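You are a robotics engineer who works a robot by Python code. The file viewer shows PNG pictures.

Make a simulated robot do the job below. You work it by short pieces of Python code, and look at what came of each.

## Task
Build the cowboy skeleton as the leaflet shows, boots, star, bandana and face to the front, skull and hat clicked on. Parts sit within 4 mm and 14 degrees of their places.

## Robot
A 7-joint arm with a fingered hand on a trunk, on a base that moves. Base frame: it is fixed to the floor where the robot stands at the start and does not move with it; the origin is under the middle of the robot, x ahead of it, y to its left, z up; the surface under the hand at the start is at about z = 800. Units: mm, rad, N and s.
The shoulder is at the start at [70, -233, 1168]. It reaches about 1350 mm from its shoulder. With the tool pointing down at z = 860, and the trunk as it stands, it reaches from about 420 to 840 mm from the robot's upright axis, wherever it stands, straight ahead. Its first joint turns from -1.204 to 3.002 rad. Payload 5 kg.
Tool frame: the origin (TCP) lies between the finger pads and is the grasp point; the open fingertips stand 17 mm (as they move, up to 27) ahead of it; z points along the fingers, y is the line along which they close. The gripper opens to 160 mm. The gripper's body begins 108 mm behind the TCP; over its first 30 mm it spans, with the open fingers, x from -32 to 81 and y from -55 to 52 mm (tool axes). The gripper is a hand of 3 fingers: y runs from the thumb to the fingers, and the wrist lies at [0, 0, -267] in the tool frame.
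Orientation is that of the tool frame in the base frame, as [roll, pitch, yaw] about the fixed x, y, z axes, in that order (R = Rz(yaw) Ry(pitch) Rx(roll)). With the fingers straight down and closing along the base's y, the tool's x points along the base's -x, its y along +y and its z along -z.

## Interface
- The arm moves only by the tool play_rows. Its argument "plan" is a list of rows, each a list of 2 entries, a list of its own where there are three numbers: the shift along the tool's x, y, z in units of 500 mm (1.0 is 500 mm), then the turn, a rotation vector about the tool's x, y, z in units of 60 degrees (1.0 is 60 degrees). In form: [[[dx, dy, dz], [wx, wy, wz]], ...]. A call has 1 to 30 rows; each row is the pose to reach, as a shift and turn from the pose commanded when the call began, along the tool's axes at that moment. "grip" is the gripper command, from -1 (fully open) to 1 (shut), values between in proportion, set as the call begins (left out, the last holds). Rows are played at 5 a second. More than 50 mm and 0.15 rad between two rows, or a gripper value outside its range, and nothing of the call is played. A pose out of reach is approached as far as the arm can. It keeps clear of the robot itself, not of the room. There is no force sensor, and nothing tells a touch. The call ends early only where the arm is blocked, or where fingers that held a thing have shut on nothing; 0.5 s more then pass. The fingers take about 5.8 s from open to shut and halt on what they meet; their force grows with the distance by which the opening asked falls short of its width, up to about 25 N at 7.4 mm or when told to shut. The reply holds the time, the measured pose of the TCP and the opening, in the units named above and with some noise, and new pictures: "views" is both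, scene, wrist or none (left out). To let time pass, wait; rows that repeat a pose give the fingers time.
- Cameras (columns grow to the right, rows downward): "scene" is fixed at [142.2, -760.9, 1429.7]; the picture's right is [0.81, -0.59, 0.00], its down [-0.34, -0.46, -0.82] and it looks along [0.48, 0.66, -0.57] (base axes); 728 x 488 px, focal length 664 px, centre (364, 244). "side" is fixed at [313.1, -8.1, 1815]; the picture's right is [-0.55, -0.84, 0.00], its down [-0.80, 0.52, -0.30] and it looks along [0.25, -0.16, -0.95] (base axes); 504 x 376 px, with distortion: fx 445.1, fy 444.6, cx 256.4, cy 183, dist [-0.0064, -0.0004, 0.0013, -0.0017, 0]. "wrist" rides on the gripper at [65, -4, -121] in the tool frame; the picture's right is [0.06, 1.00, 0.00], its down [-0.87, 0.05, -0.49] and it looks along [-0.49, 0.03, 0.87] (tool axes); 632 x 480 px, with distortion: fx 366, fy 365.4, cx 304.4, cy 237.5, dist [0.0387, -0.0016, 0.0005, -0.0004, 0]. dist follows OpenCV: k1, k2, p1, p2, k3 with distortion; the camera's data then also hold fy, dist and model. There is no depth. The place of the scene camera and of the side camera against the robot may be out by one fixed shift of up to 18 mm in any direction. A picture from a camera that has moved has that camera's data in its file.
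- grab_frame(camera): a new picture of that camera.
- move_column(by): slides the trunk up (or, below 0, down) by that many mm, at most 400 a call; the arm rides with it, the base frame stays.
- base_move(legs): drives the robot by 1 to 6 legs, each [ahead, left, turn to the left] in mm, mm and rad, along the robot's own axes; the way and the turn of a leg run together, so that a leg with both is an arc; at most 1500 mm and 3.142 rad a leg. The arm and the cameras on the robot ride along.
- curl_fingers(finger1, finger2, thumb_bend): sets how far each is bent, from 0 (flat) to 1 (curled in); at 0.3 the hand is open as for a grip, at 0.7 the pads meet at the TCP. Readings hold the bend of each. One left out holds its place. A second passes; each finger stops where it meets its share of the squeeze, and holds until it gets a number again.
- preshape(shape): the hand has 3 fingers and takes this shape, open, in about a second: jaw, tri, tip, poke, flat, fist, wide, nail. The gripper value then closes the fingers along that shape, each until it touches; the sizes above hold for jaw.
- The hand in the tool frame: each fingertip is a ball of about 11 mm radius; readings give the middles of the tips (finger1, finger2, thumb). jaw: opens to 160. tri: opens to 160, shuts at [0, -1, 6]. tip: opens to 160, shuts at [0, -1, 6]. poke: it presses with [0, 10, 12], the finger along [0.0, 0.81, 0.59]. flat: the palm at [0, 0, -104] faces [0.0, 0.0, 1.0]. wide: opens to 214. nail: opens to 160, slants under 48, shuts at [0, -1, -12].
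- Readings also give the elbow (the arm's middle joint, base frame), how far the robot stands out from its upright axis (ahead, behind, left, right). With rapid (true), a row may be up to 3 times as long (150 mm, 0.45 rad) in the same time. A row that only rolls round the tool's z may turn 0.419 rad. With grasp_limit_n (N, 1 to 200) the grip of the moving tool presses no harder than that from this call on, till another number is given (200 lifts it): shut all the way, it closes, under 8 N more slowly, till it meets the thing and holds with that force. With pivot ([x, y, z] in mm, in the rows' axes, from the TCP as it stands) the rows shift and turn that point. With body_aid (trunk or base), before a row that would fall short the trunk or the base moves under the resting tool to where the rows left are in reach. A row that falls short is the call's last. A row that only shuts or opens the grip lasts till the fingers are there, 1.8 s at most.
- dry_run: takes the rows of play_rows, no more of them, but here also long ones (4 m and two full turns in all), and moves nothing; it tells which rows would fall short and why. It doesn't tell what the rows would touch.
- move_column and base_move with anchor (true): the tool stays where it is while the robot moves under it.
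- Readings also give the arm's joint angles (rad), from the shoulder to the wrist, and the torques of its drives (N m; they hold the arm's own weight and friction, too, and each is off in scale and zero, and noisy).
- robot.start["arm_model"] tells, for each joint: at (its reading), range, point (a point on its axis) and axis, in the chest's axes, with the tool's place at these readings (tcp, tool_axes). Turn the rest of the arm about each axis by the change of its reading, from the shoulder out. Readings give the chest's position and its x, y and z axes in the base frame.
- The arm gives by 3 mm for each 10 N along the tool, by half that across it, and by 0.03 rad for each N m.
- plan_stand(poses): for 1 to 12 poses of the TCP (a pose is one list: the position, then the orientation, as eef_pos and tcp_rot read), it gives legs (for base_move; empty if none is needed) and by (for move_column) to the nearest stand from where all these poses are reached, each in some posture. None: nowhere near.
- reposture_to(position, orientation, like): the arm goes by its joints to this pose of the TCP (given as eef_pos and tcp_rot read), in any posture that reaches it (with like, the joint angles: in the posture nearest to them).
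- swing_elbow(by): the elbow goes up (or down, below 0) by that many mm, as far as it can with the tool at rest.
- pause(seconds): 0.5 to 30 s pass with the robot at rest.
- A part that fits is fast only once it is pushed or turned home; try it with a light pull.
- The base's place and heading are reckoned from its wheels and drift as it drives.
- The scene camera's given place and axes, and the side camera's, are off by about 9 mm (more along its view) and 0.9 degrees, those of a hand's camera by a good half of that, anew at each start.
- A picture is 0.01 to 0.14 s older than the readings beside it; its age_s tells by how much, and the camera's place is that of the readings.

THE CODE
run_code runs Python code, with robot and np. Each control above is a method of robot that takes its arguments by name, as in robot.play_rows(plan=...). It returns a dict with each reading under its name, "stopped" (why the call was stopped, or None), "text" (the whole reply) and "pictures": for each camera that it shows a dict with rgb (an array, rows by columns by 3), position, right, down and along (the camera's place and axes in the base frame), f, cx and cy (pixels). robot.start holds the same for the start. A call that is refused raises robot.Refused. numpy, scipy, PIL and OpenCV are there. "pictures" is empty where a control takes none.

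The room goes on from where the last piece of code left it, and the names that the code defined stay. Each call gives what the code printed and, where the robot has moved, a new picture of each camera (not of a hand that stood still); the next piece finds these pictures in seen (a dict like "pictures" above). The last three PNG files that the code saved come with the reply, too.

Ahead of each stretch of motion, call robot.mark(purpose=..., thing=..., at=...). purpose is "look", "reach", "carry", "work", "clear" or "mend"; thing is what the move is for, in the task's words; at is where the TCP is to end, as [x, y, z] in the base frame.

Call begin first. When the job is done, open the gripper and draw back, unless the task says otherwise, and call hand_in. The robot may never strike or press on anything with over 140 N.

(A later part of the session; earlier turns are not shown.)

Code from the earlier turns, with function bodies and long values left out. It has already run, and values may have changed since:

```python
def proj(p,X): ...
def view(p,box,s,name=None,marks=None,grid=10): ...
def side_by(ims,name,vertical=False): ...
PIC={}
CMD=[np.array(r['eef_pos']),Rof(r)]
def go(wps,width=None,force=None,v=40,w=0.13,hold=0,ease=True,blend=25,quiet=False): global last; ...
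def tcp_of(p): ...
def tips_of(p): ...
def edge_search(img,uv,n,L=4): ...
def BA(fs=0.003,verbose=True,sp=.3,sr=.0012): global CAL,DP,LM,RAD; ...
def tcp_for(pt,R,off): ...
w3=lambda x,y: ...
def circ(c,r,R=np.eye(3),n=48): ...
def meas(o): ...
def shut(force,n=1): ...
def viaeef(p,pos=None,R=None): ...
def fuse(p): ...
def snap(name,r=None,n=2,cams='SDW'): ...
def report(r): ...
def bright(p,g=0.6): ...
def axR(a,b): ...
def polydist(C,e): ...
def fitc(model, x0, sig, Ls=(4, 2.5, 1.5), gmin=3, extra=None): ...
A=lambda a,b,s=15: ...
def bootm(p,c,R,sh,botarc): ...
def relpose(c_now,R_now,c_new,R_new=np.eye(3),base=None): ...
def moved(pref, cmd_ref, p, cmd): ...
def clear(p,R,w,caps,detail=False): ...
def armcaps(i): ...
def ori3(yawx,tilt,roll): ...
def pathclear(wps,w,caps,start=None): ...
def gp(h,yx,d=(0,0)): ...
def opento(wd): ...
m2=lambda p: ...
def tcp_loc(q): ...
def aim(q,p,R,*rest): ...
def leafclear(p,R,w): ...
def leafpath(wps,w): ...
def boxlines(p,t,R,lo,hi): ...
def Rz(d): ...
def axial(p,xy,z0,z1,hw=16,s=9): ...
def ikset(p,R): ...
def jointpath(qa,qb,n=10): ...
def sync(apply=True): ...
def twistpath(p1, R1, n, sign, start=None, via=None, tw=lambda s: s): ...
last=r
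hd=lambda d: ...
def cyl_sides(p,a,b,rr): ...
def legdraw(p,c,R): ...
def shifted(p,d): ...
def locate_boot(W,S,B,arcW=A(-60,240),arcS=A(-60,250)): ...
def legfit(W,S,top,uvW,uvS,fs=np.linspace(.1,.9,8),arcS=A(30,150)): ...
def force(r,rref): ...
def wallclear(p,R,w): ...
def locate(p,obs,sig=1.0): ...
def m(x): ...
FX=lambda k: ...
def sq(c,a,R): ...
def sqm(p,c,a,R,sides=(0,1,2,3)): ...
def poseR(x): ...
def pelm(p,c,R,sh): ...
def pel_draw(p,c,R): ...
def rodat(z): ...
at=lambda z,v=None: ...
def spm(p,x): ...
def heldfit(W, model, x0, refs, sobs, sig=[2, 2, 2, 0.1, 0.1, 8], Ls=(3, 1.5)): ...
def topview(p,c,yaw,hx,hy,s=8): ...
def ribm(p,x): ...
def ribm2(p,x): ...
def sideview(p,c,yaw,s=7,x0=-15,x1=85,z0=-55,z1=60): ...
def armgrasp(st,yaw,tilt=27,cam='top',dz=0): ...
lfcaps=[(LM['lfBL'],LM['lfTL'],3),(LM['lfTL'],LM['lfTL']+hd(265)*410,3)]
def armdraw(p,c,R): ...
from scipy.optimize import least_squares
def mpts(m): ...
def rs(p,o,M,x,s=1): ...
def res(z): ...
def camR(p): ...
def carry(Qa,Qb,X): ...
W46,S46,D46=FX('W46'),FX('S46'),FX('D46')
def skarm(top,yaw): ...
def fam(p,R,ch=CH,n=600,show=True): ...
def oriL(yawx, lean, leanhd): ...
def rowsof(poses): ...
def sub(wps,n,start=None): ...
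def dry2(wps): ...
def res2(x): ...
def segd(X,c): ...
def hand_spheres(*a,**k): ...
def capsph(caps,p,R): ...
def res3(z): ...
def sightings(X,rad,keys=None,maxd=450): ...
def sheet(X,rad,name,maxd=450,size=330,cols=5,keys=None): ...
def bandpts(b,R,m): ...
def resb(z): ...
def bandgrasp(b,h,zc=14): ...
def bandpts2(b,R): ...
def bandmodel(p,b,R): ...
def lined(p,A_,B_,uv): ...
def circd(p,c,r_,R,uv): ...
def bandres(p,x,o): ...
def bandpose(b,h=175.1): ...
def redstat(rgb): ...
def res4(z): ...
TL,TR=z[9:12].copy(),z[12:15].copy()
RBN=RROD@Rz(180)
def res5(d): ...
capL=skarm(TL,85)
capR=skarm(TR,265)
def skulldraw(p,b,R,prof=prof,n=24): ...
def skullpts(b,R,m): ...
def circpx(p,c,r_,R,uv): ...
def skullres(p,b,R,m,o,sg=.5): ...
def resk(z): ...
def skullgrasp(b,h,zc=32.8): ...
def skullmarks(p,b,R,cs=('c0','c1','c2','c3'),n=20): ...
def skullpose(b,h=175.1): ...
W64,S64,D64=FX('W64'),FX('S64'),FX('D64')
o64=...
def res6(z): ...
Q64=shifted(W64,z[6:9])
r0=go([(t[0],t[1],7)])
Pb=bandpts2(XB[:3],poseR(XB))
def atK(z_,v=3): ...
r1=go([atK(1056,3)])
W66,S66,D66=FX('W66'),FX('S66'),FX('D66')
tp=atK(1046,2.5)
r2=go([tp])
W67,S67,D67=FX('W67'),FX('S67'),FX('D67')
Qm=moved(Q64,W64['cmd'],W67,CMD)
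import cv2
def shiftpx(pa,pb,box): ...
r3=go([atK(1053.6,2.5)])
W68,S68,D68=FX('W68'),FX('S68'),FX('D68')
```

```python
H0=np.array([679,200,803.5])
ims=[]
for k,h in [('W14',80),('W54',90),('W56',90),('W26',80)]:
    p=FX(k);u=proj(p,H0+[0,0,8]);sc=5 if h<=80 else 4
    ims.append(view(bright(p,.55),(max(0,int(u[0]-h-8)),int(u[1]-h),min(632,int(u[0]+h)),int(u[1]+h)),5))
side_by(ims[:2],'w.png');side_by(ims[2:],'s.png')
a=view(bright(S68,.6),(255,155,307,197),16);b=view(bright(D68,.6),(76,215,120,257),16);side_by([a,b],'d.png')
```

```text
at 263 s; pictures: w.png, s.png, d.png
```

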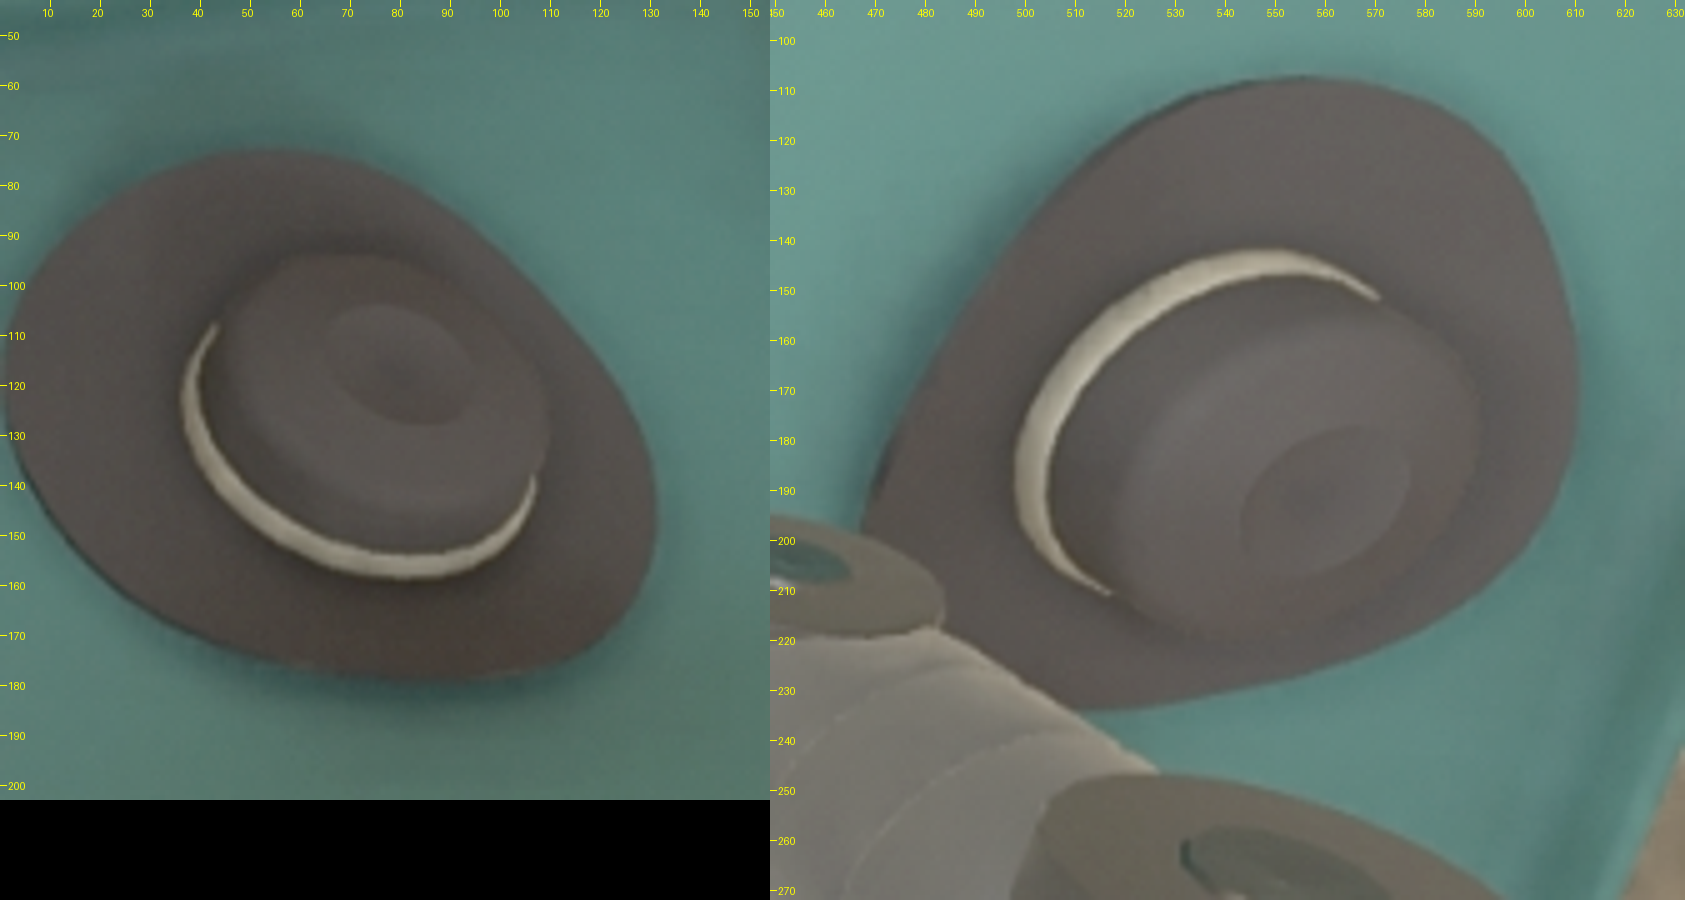

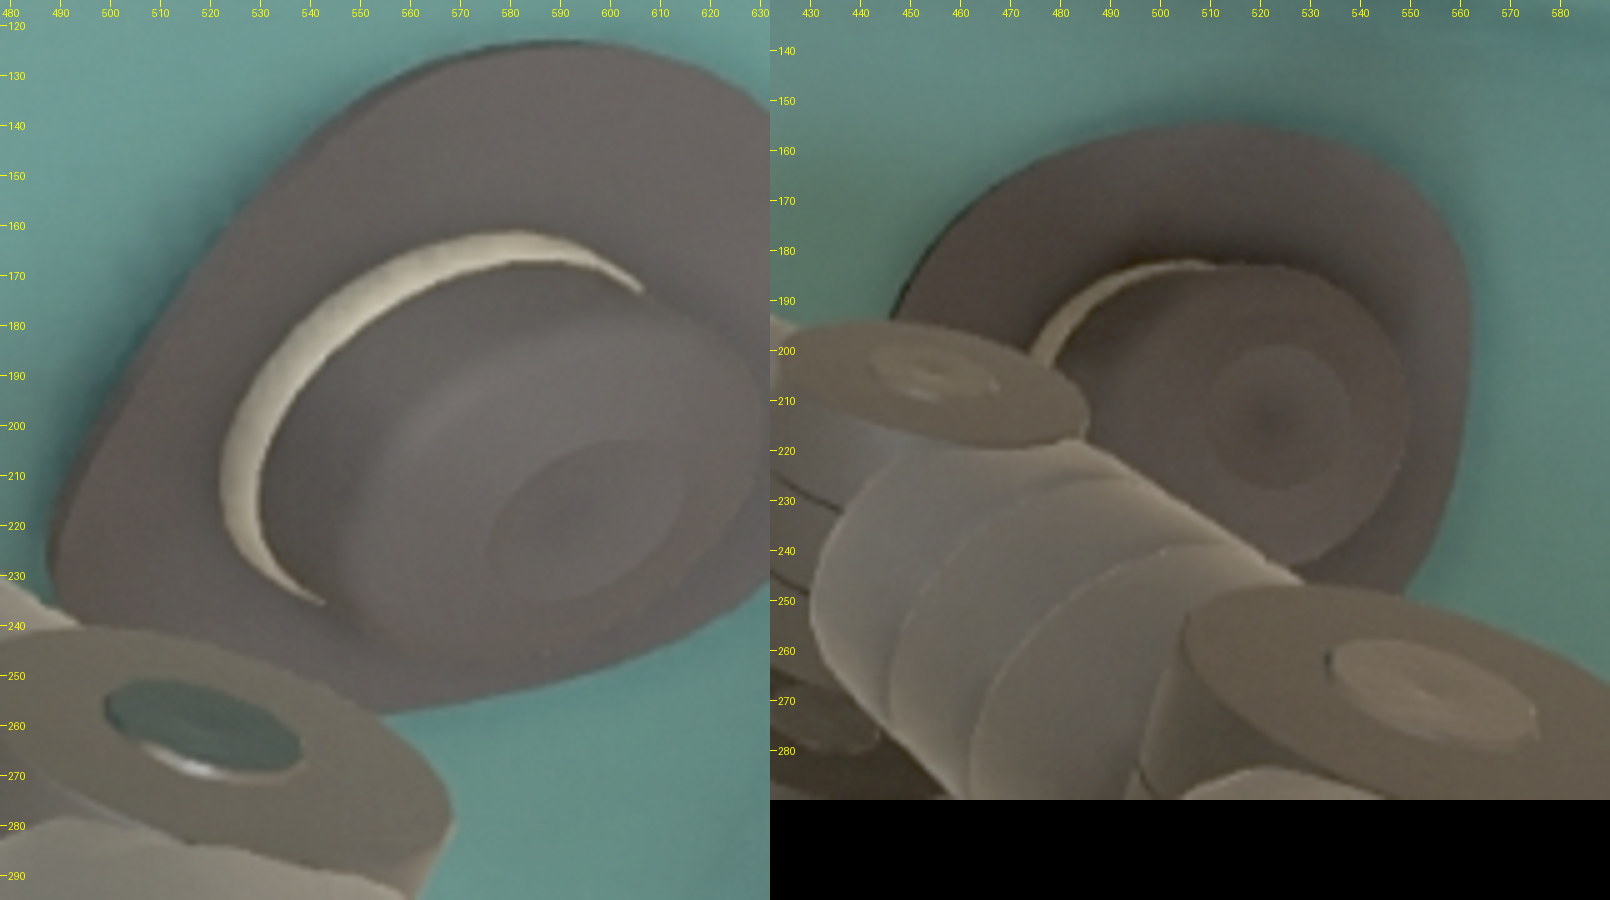

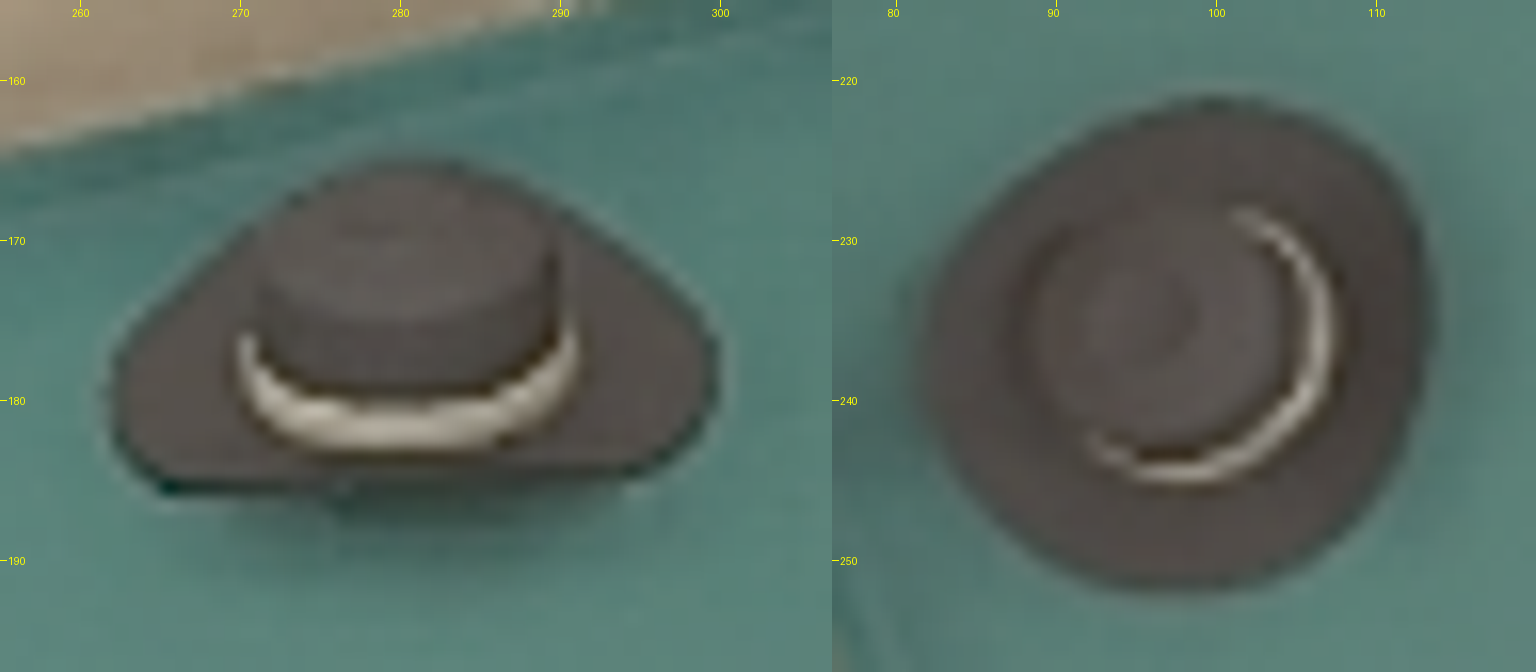

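```python
obh={'W14':dict(br=[(55,72.5),(30,78),(12,92),(1.5,112),(20,158),(50,175),(85,179.3),(112,175.5),(128,160),(131.7,145),(125,121),(105,98),(80,79)],b0=[(36.2,122),(44,141),(62,154.5),(82,159),(98,154)],b1=[(39.6,122),(48,139),(64,150),(82,153.8),(97,150)],dm=[(77,103.7),(95,120),(84,128),(65,112)],sh=[(68,93.5),(110,125),(90,100),(80,145),(55,131)]),
'W54':dict(br=[(556,107),(580,112),(600,128),(610.8,165),(603,196),(580,217),(545,230),(515,234.3),(468,195),(484,159),(506,129),(530,112.5)],b0=[(547,141.5),(525,147.3),(507,163),(497.8,188),(503,204)],b1=[(550,146.7),(528,152),(511,168),(504.4,190)],dm=[(566,177),(577,186),(552,207),(543,197)],sh=[(591.5,176),(540,219.5),(517.5,197),(562,155.5)]),
'W56':dict(br=[(590,122.7),(620,129),(560,130),(530,154),(503,192),(487.3,228),(560,257.7),(600,248.5),(630,232)],b0=[(581,161),(555,167.7),(532,186),(522,211),(529,229)],b1=[(584,166.7),(560,173),(539,190),(529.7,214)],dm=[(605,203),(615,212),(586,235),(575.3,225)]),
'W26':dict(br=[(513,154),(540,159),(557,174),(562.5,195),(558,230),(549,248),(485,159),(460,174),(446,193)],b0=[(505,181.5),(488,186),(475,199)],b1=[(494,186),(480,199)],dm=[(523,199),(538,213),(523,228),(509,213)],sh=[(550,212),(540,190),(540,236)]),
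'S68':dict(br=[(280,164.7),(261.5,179),(300,178),(266,185.4),(280,184.8),(294,184.8),(268,171),(294,171)],b0=[(280,183.5),(270,177),(291.2,177)],b1=[(280,179.8)],sh=[(280,175)]),
'D68':dict(br=[(100,221),(110,224.8),(113.6,234),(110,246),(98,252.3),(86,248),(81.4,237),(88,226)],b0=[(107.3,236),(98,245.2)])}
mh0=np.array([37,37,2,9,0,20,3,19.5,7,17,18,8,22.])
ang=np.linspace(0,2*np.pi,97)
def hatcurves(b,R,m):
    a_,b_,z0,h,h4,r0_,zb0,r1,zb1,rs_,zs,rd,zd=m;c,s_=np.cos(ang),np.sin(ang);o=np.ones_like(c)
    L=dict(br=np.c_[a_*c,b_*s_,z0+h*s_**2+h4*(s_**4-s_**2)],b0=np.c_[r0_*c,r0_*s_,zb0*o],b1=np.c_[r1*c,r1*s_,zb1*o],sh=np.c_[rs_*c,rs_*s_,zs*o],dm=np.c_[rd*c,rd*s_,zd*o])
    return {k:b+v@R.T for k,v in L.items()}
def curvepx(U,uv):
    mid=(U[1:]+U[:-1])/2;i=np.argmin(np.linalg.norm(mid-uv,axis=1));d=U[i+1]-U[i];n=np.array([-d[1],d[0]])/np.linalg.norm(d);return float((np.array(uv)-mid[i])@n)
def hatres(p,b,R,m,o,sg=.5):
    C=hatcurves(b,R,m);r=[]
    for k,v in o.items():
        U=proj(p,C[k]);r+=[curvepx(U,uv)/(sg*(2 if k in('sh','dm') else 1)) for uv in v]
    return r
cams={k:FX(k) for k in obh}
def resh(z):
    r=list((z[4:17]-mh0)/[4,4,1,4,4,4,4,4,4,4,4,4,4])+[(z[2]-803.6)/.4]
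    for i,k in enumerate(obh):
        d=z[17+3*i:20+3*i];r+=list(d/1.)+hatres(shifted(cams[k],d),z[:3],Rz(z[3]),z[4:17],obh[k])
    return r
s=least_squares(resh,np.r_[H0,150,mh0,np.zeros(18)],loss='soft_l1');z=s.x
print(z[:4],z[4:17],z[17:]);print(np.round(s.fun,1));print(np.sqrt(np.diag(np.linalg.inv(s.jac.T@s.jac)))[:17])
H0=z[:3].copy();HH=z[3];mh=z[4:17].copy()
def hatmarks(p,b,R,ks=('br','b0','b1','sh','dm'),st=4):
    C=hatcurves(b,R,mh);return [u for k in ks for u in proj(p,C[k])[::st]]
q=shifted(cams['W54'],z[20:23]);view(bright(q,.55),(450,90,632,260),6,'w.png',marks=hatmarks(q,H0,Rz(HH)))
view(W66,(140,0,210,100),9,'s.png');a=view(W46,(385,10,445,90),10);b=view(W46,(375,115,445,200),10);side_by([a,b],'d.png')
```

```text
[677.158 196.602 803.617 149.818] [36.232 36.862  1.843  8.619 11.098 19.862  3.82  18.249  7.174 17.516 19.568  8.008 23.949] [-0.487 -1.406  0.469  0.46   1.015 -0.45   0.239  0.488 -0.579 -0.106 -0.889  0.056  0.113  0.119  0.284 -0.226  0.215  0.051]
[-0.2 -0.  -0.2 -0.1  2.8 -0.   0.2 -0.3  0.   0.1  0.4  0.   0.5  0.  -0.5 -1.4  0.5 -0.   0.3 -1.6 -1.   1.3  1.8 -0.  -0.6 -1.4  0.3  1.7 -0.2 -0.  -0.5
 -0.6  0.2  0.8 -0.8  0.9  0.2 -0.4 -0.9 -1.3  0.2 -0.2  0.   0.1 -0.4  0.2 -0.5  0.4 -0.7  0.5  1.  -0.4  0.2 -1.3  0.2  0.3 -0.8  0.4  1.4  0.6 -0.7  0.3
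  1.1  0.5 -0.2  1.1 -0.  -1.   1.2 -0.7  2.1  0.7 -1.8  0.   0.2  0.  -0.6  0.3 -0.3  0.2 -0.1  0.2  0.5 -0.6  1.1 -0.6  0.6 -0.5 -1.2  1.4  0.6  1.6 -0.4
 -0.1  0.2  0.5 -0.5  0.1  0.1  0.6  0.3 -1.2 -0.2 -0.1 -0.   0.2 -0.1 -0.9  0.1 -0.3  0.7 -0.4 -0.3  0.3  0.1 -2.3 -1.2  1.   1.1 -0.1 -0.8  1.5  0.3  0.1
 -0.3  0.1  0.3  0.   0.4  0.1  0.1  0.1  0.3  1.  -0.5  0.  -0.1  0.4  0.7 -0.1 -0.8  0.8  0.4  0.  -2.5  0.  -0.2  0.2  0.1  0.2 -0.5 -0.4 -0.5 -0.5 -0.2
 -0.8 -0.4  0.3  0. ]
[0.635 0.741 0.388 0.82  0.183 0.195 0.779 0.408 1.306 0.163 0.851 0.269 0.922 0.208 0.817 0.136 0.775]
at 263 s; pictures: w.png, s.png, d.png
```

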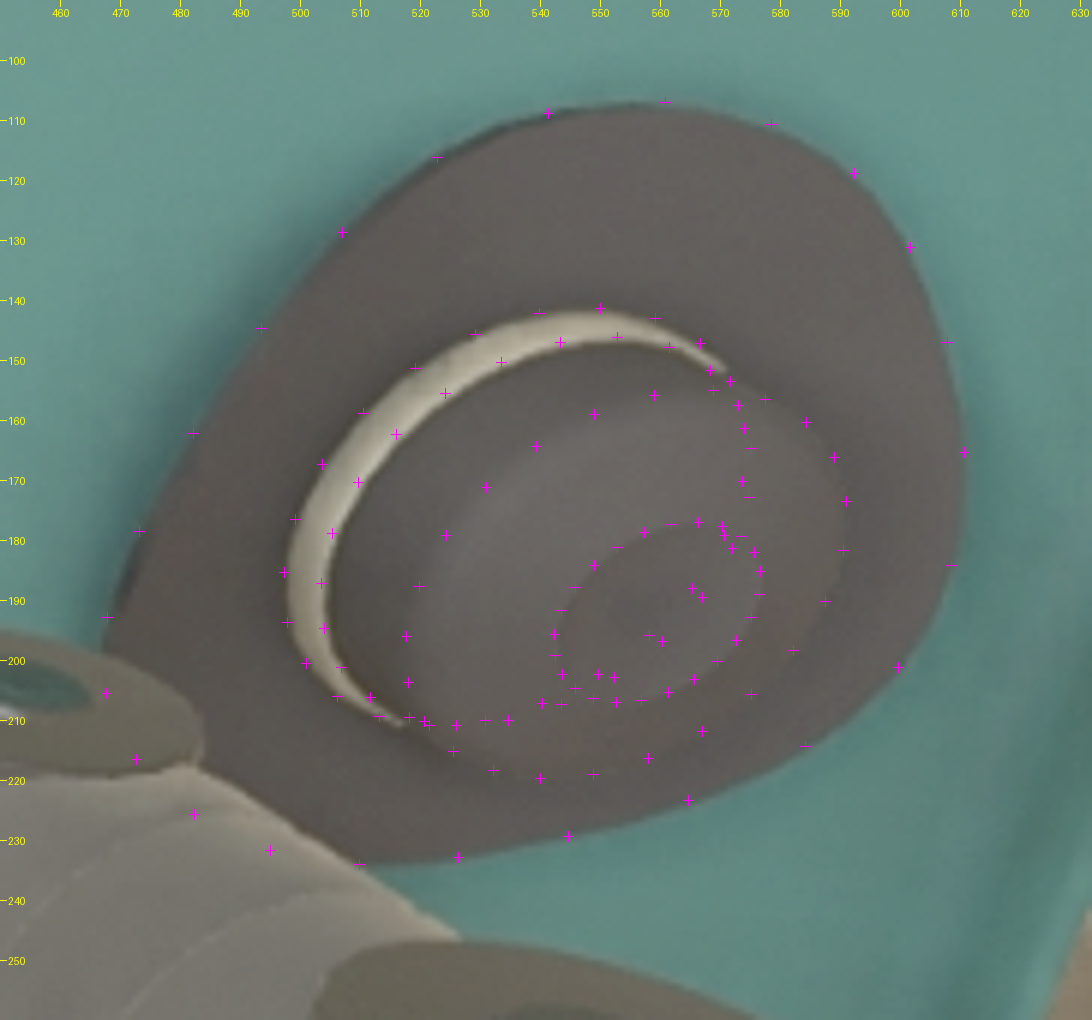

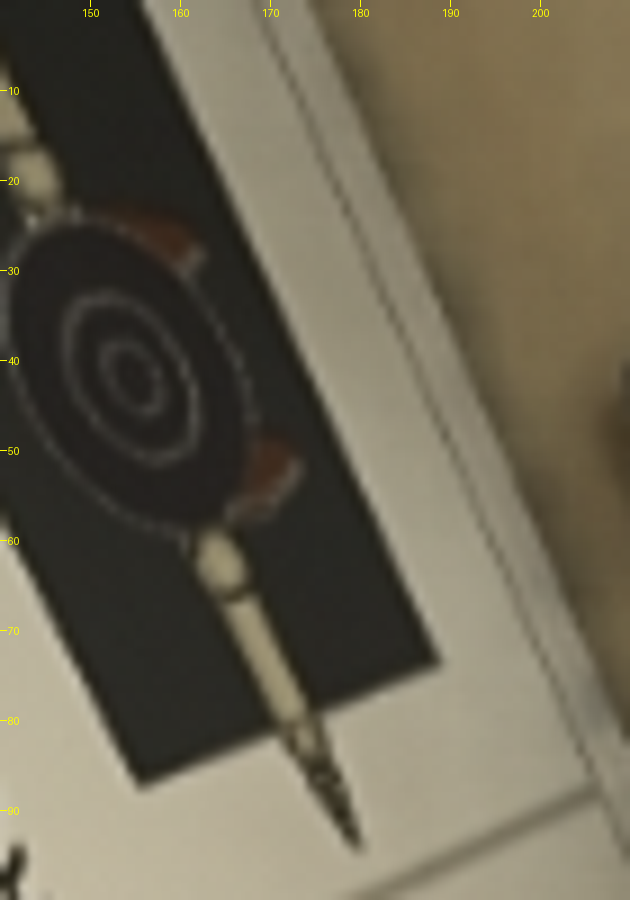

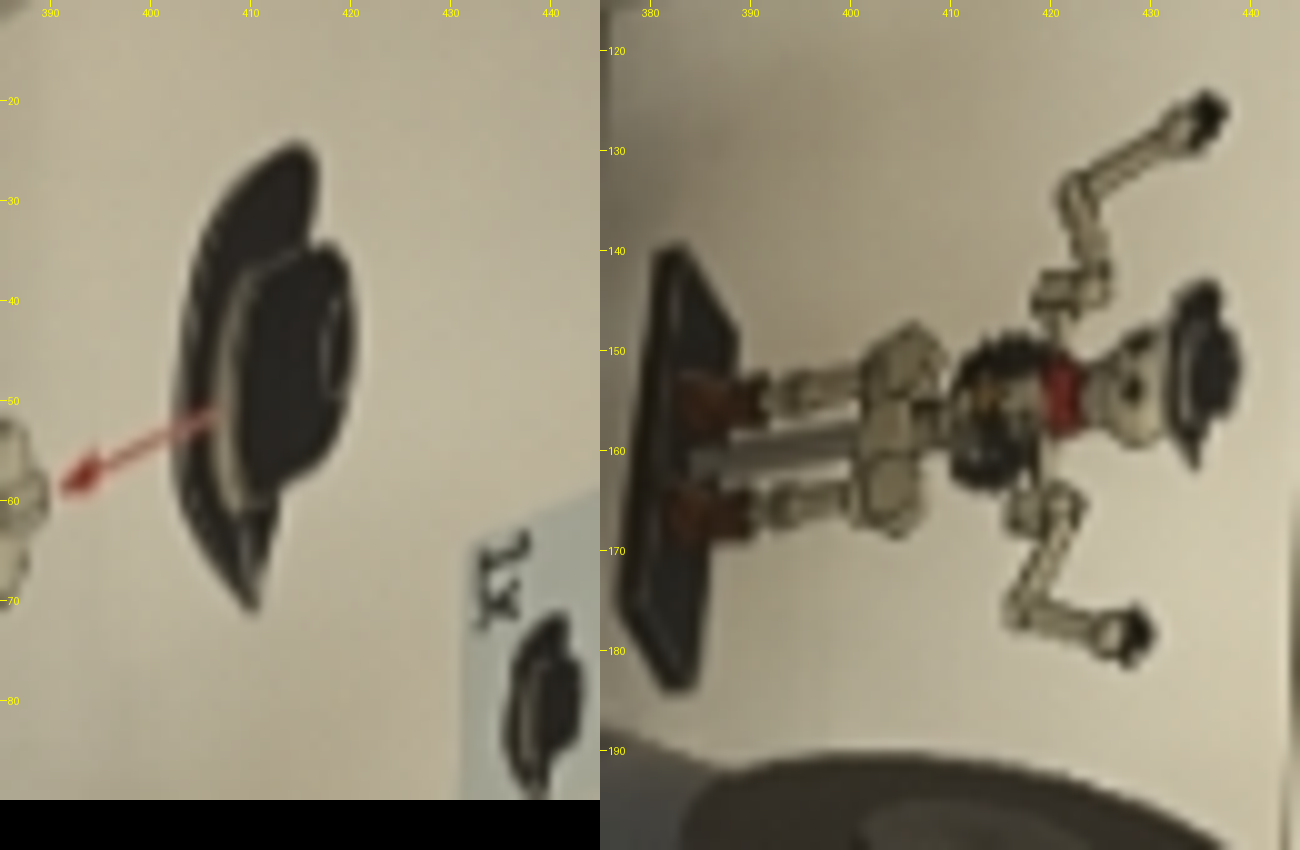

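```python
EXTRA=[]
def hatgrasp(b,h,zc=18.3):
    R=ori3(h+90,0,-1.8);return (b+[0,0,zc]-R@np.array([0,1.6,5.7]),R)
gh=hatgrasp(H0,HH);ghp=hatgrasp(rodat(1097.4),175.1);print(gh[0],ghp[0],wallclear(gh[0],gh[1],54))
headcaps=[(rodat(1076),rodat(1083),23),(rodat(1097),rodat(1103),5),(rodat(1086),rodat(1087),18)]
p0,R0=CMD[0].copy(),CMD[1].copy()
upw=(p0+[0,0,52],R0,18)
wps=[(np.array([590,-290,1145.]),oriL(243,9,250)),(np.array([640,-60,1040.]),oriL(241,9,250)),(np.array([672,175,930.]),oriL(240,2,250)),(gh[0]+[0,0,40],gh[1],22)]
c1=pathclear(wps,54,capL+capR+headcaps,start=upw[:2]);c2=pathclear(wps+[gh],54,lfcaps,start=upw[:2]);print(c1,c2,min(wallclear(w[0],w[1],54) for w in sub(wps+[gh],5)))
txt=robot.dry_run(plan=rowsof(sub([upw]+wps+[gh],5)))['text'];print(txt)
assert txt.startswith('every') and c1[0]>12 and c2[0]>15 and wallclear(gh[0],gh[1],54)>12
robot.mark(purpose='clear',thing='skull',at=[float(v) for v in upw[0]])
opento(54)
r=go([upw]);snap('69',r)
robot.mark(purpose='reach',thing='hat',at=[float(v) for v in gh[0]])
r=go(wps)
snap('70',r);W70,S70,D70=FX('W70'),FX('S70'),FX('D70');W69=FX('W69')
print(shiftpx(S67,S70,(450,249,463,260)))
view(S70,(420,185,510,285),12,'s.png',marks=skullmarks(S70,rodat(1050.5),RBN,cs=('c0','c3'),n=12))
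view(W69,(240,60,400,260),5,'d.png',marks=skullmarks(W69,rodat(1050.5),RBN,cs=('c3',),n=12)+[proj(W69,TR),proj(W69,TL)])
view(bright(W70,.55),(215,95,405,275),6,'w.png',marks=hatmarks(W70,H0,Rz(HH),('br','dm')))
```

```text
[678.695 195.708 827.564] [ 542.143 -411.268 1121.347] 26.020765123137437
(26.3, 3, array([15.   , 37.413,  6.209, 10.7  ]), array([ 583.662, -305.414, 1144.444])) (100.7, 0, array([  0.   , -64.957, -55.522,  17.   ]), array([ 634.866,  -83.615, 1050.781])) 26.02076512313741
every row is in reach
fingertips at the last pose, as now bent (base frame): [[648.0, 197.0, 822.0], [664.0, 222.0, 823.0], [705.0, 181.0, 823.0]]
t 263.9 pos [542.9, -408.5, 1089.2] err [1.801 0.414 0.493] mrad [ 1. -1.  2.] w 53.8 stopped None
   q [0.799, 1.932, -1.225, 1.787, -1.148, 0.199, -0.407] elbow [199.4, -591.5, 1626.5] tq [3.04, 37.65, 15.13, -0.96, 0.21, -0.21, -0.5] trunk 50.0
t 265.0 pos [543.7, -410.1, 1140.8] err [ 2.601 -1.186  0.093] mrad [ 2. -3. -1.] w 54.0 stopped None
   q [0.812, 1.969, -1.145, 1.799, -1.239, 0.232, -0.415] elbow [184.6, -597.2, 1638.7] tq [2.36, 36.46, 15.99, -1.0, 0.18, -0.21, -0.54] trunk 50.0
tips [[15.0, 37.4, 6.5], [-15.1, 36.9, 6.2], [-0.5, -39.0, 4.7]] cam tcp err [ 1.945 -1.35   0.935] [ 2.285 -2.934  1.611]
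t 269.8 pos [679.8, 194.8, 868.5] err [ 1.105 -0.908  0.936] mrad [4. 0. 1.] w 54.0 stopped None
   q [1.203, 0.838, -1.489, 1.124, -1.283, -0.11, -0.037] elbow [456.0, -147.6, 1358.3] tq [49.92, 13.11, 14.38, 4.38, 0.44, -0.29, -0.52] trunk 50.0
tips [[15.0, 37.4, 6.5], [-15.1, 36.9, 6.2], [-0.5, -39.0, 4.7]] cam tcp err [ 0.942 -2.102 -0.564] [2.193 0.214 1.002]
(array([0.  , 0.06]), 0.137)
at 270 s; pictures: scene, wrist, side, s.png, d.png, w.png
```

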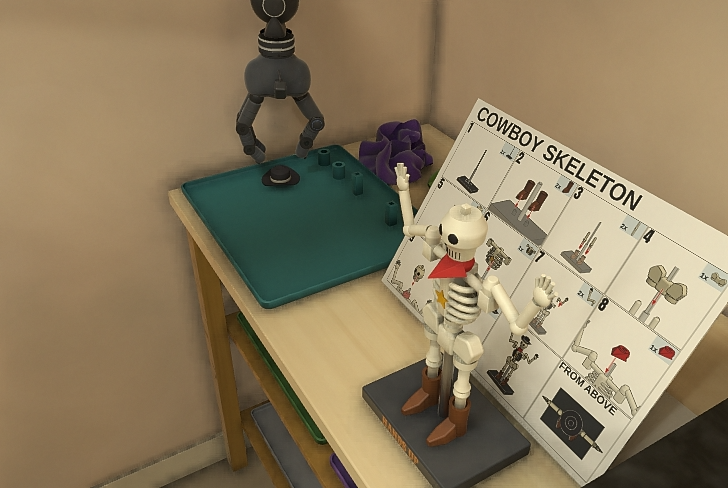

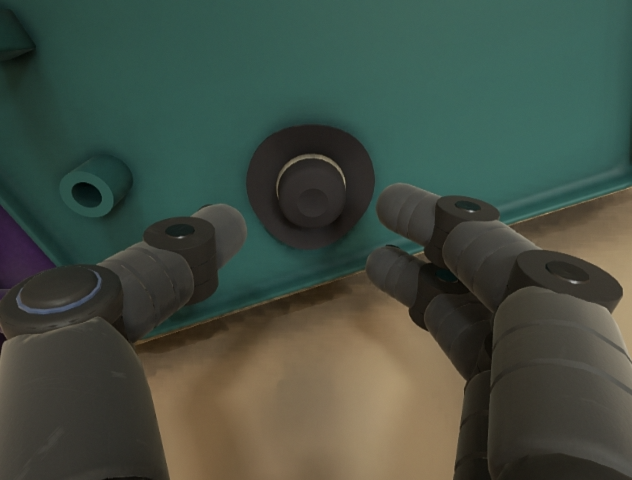

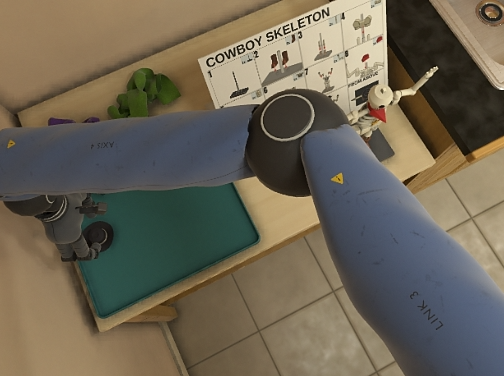

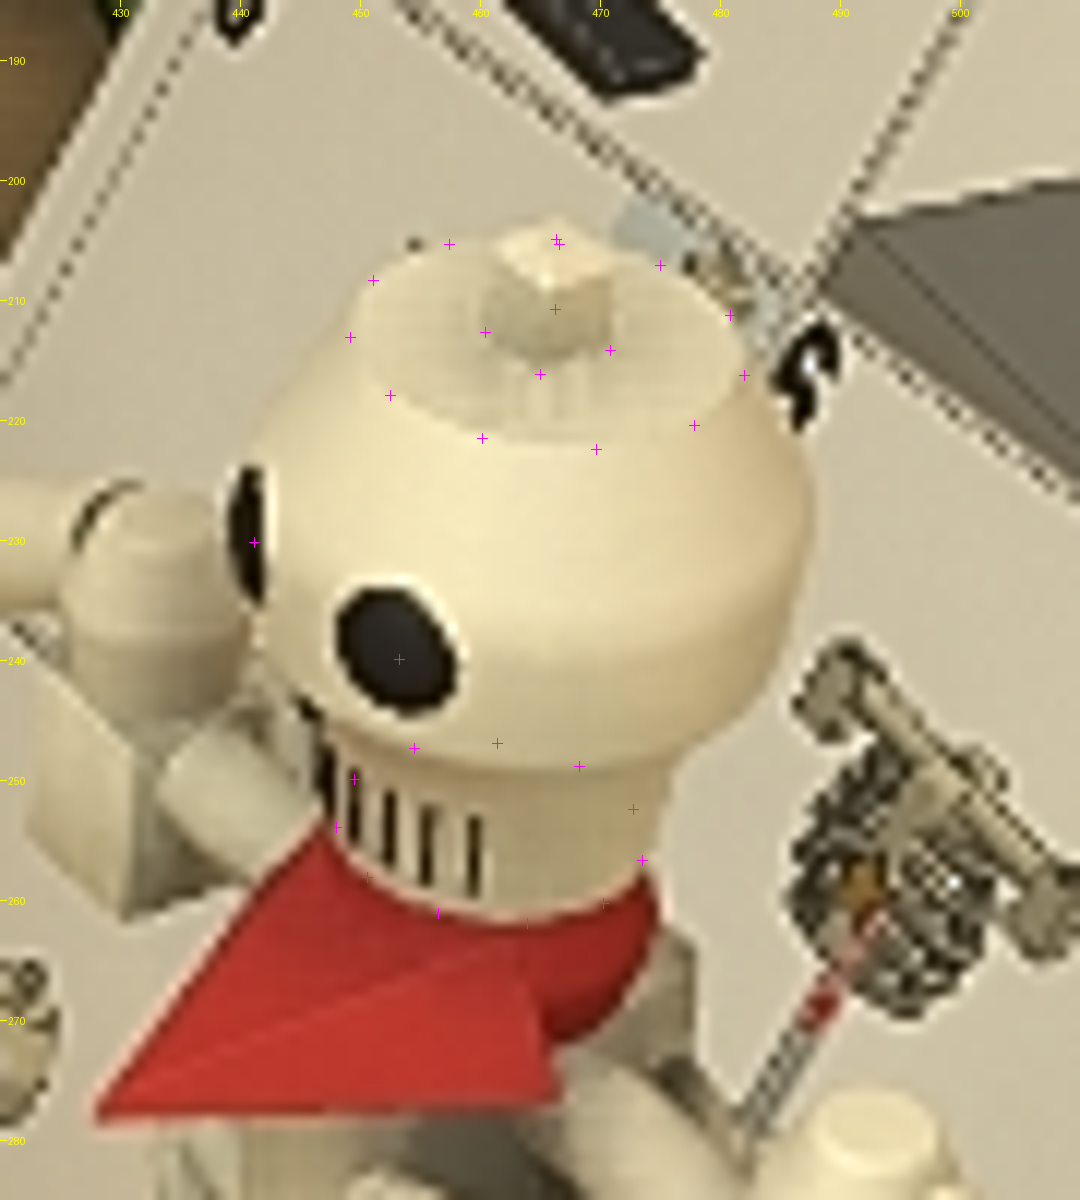

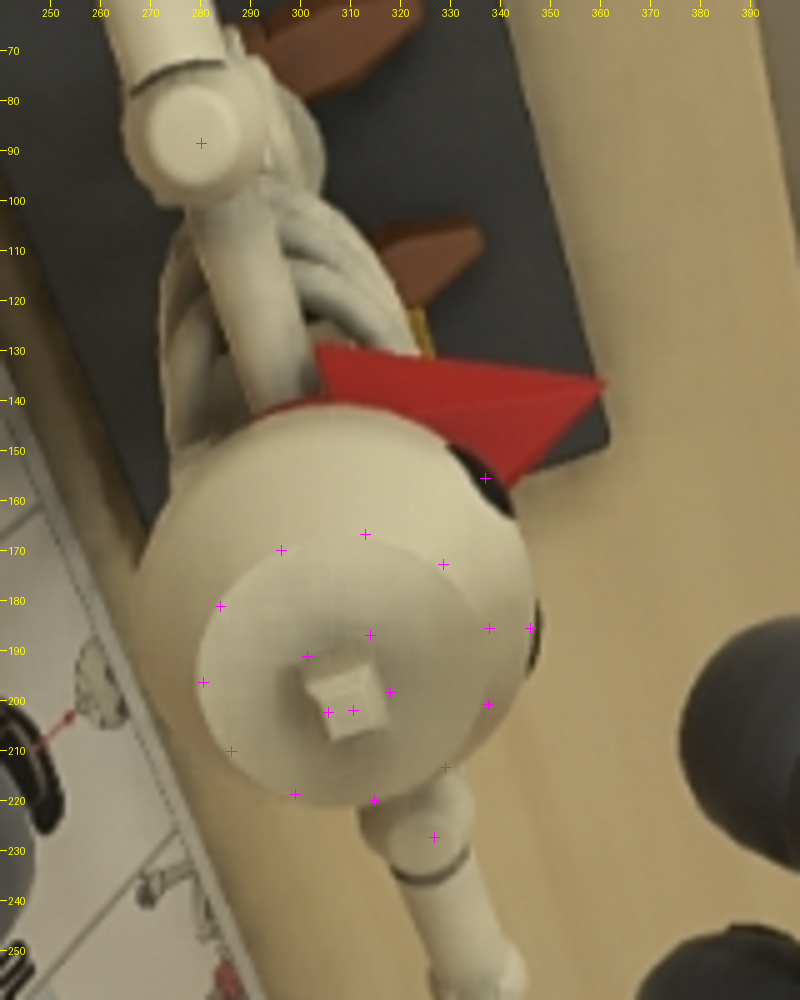

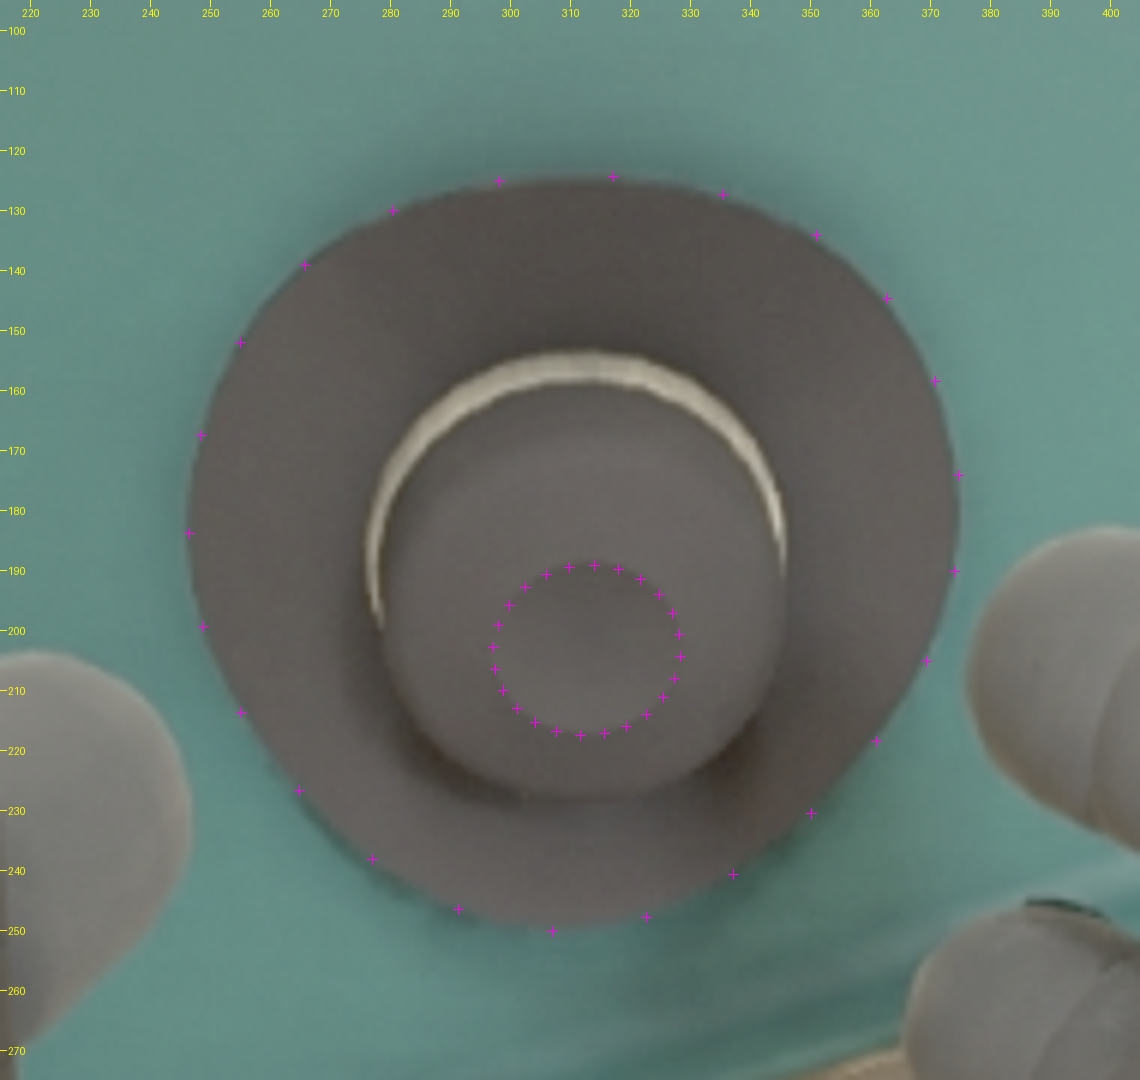

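```python
t=aim(W70,gh[0],gh[1]);print(t[0],gh[0]);assert np.linalg.norm(t[0]-gh[0])<4
r0=last
r=go([(t[0],t[1],14)],width=47);print(force(r,r0))
r=shut(14,2);print(force(r,r0))
snap('71',r);W71,S71,D71=FX('W71'),FX('S71'),FX('D71')
view(bright(W71,.55),(215,130,415,320),6,'w.png',marks=hatmarks(W71,H0,Rz(HH),('br','dm')))
view(bright(S71,.6),(235,130,325,200),12,'s.png',marks=hatmarks(S71,H0,Rz(HH),('br',)))
```

```text
[677.671 197.214 827.377] [678.695 195.708 827.564]
t 270.9 pos [678.4, 197.5, 825.9] err [ 0.729  0.286 -1.477] mrad [7. 1. 1.] w 46.9 stopped None
   q [1.161, 0.805, -1.496, 1.066, -1.232, -0.11, -0.066] elbow [448.0, -139.8, 1338.1] tq [50.47, 13.77, 13.99, 4.28, 0.49, -0.23, -0.48] trunk 50.0
[-0.04  -0.05  -0.142]
t 273.2 pos [677.4, 196.4, 828.2] err [-0.271 -0.814  0.823] mrad [3. 6. 3.] w 26.3 stopped None
   q [1.164, 0.799, -1.496, 1.054, -1.243, -0.103, -0.072] elbow [449.3, -135.9, 1338.1] tq [48.4, 13.29, 12.39, 3.67, 0.31, -0.54, -0.48] trunk 50.0
[-0.513  0.784  2.844]
tips [[14.7, 16.2, 6.3], [-15.0, 14.6, 6.1], [-0.2, -30.9, 4.9]] cam tcp err [ 0.425 -0.325  0.216] [2.27  6.064 3.075]
at 273 s; pictures: scene, wrist, side, w.png, s.png
```

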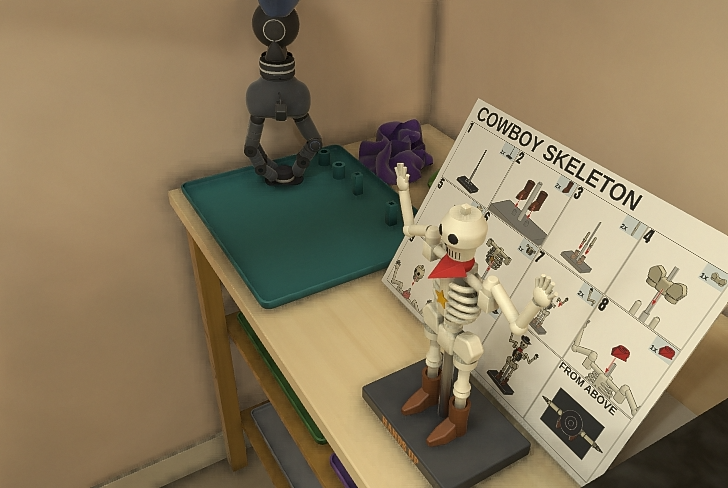

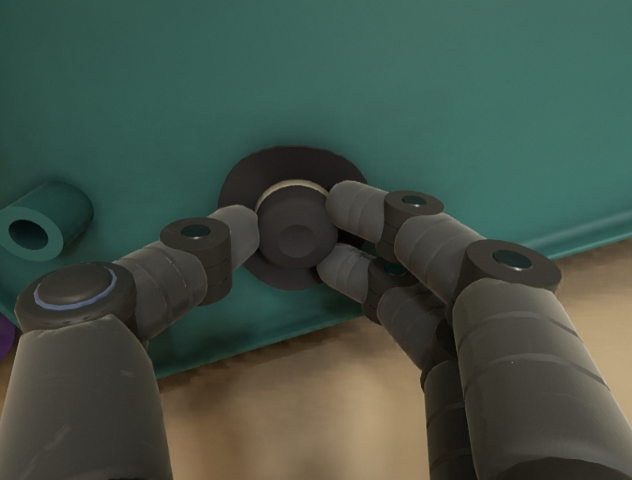

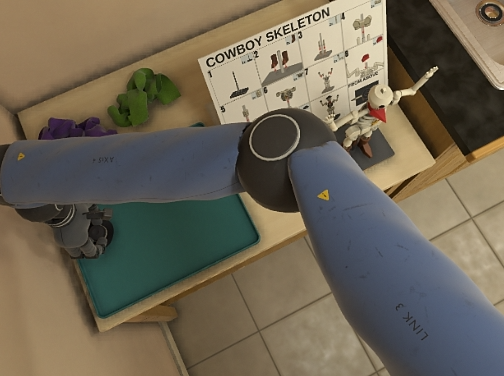

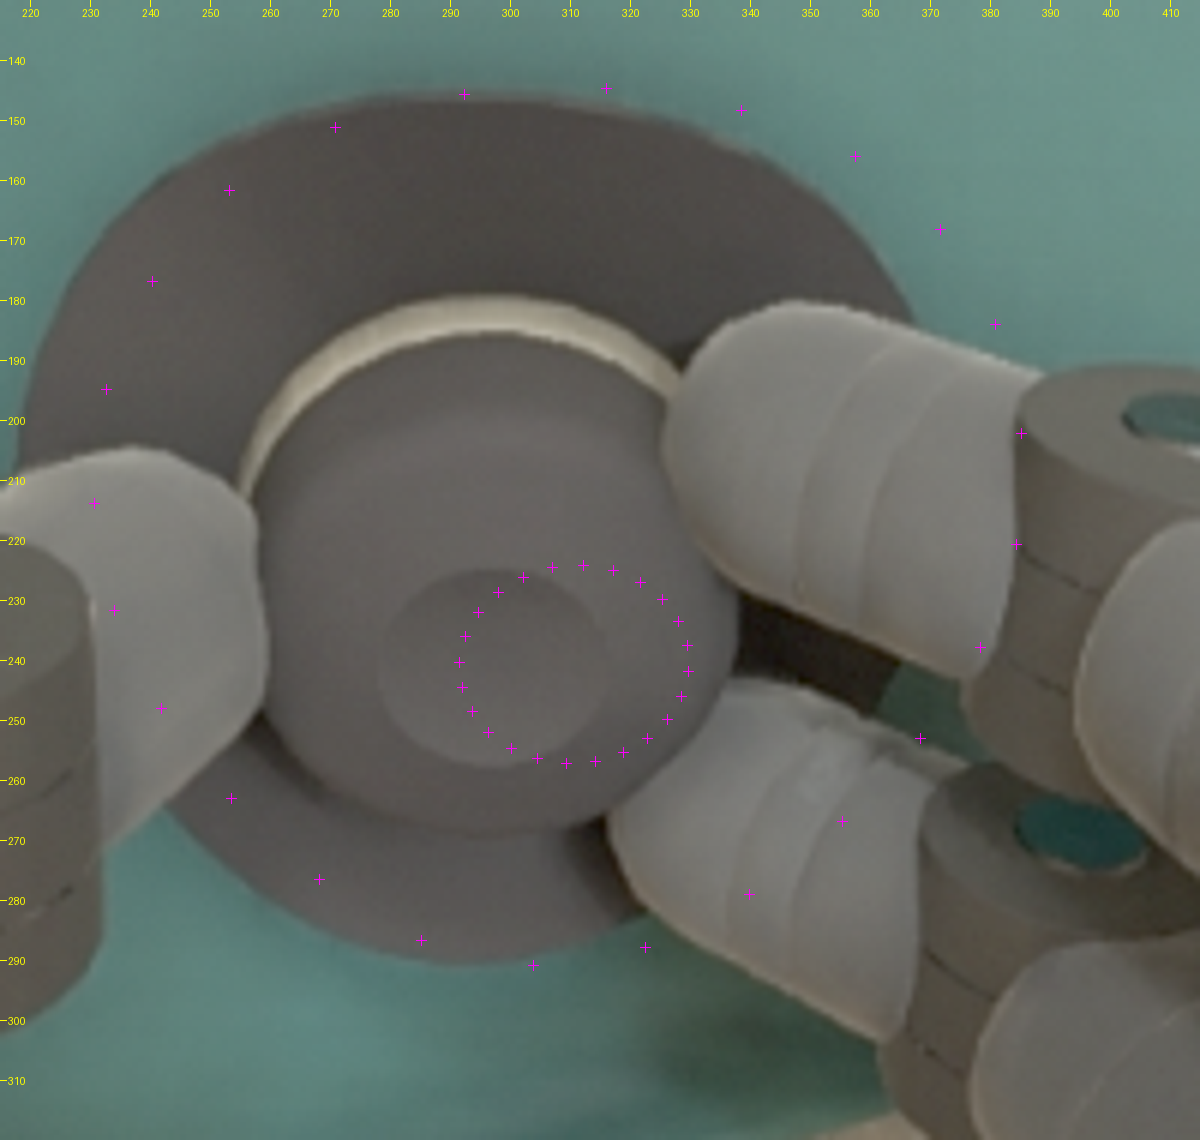

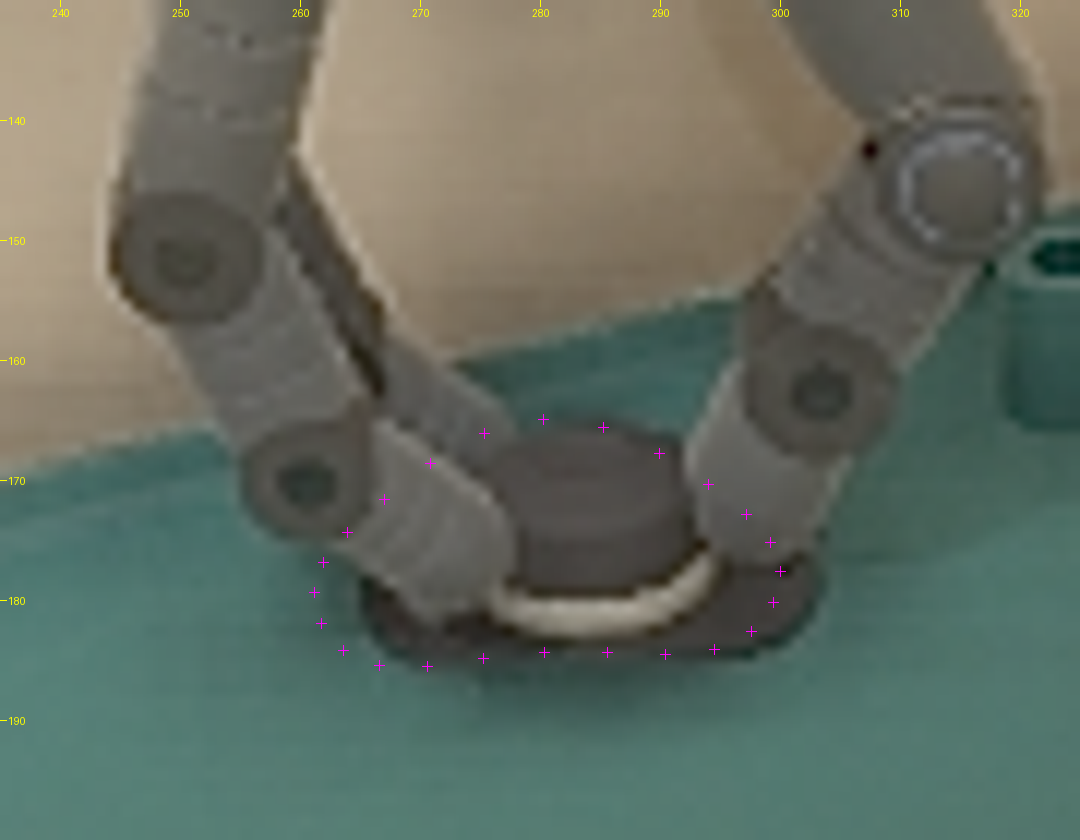

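```python
p0,R0=CMD[0].copy(),CMD[1].copy()
robot.mark(purpose='carry',thing='hat',at=[float(v) for v in ghp[0]+[-7,0,0]])
r=go([(p0+[0,0,18],R0,8)])
snap('72',r);W72,S72,D72=FX('W72'),FX('S72'),FX('D72')
view(bright(W72,.55),(205,130,405,320),6,'w.png')
view(bright(S72,.6),(235,125,325,195),12,'s.png')
```

```text
t 274.2 pos [678.2, 197.7, 845.2] err [ 0.529  0.486 -0.177] mrad [2. 6. 3.] w 26.3 stopped None
   q [1.18, 0.812, -1.489, 1.08, -1.267, -0.11, -0.056] elbow [451.3, -140.2, 1342.6] tq [51.79, 12.43, 13.72, 4.05, 0.25, -0.16, -0.5] trunk 50.0
tips [[14.7, 16.2, 6.3], [-15.0, 14.6, 6.1], [-0.2, -30.9, 4.9]] cam tcp err [ 1.119 -1.484  0.55 ] [ 0.966  5.539 -0.902]
at 274 s; pictures: scene, wrist, side, w.png, s.png
```

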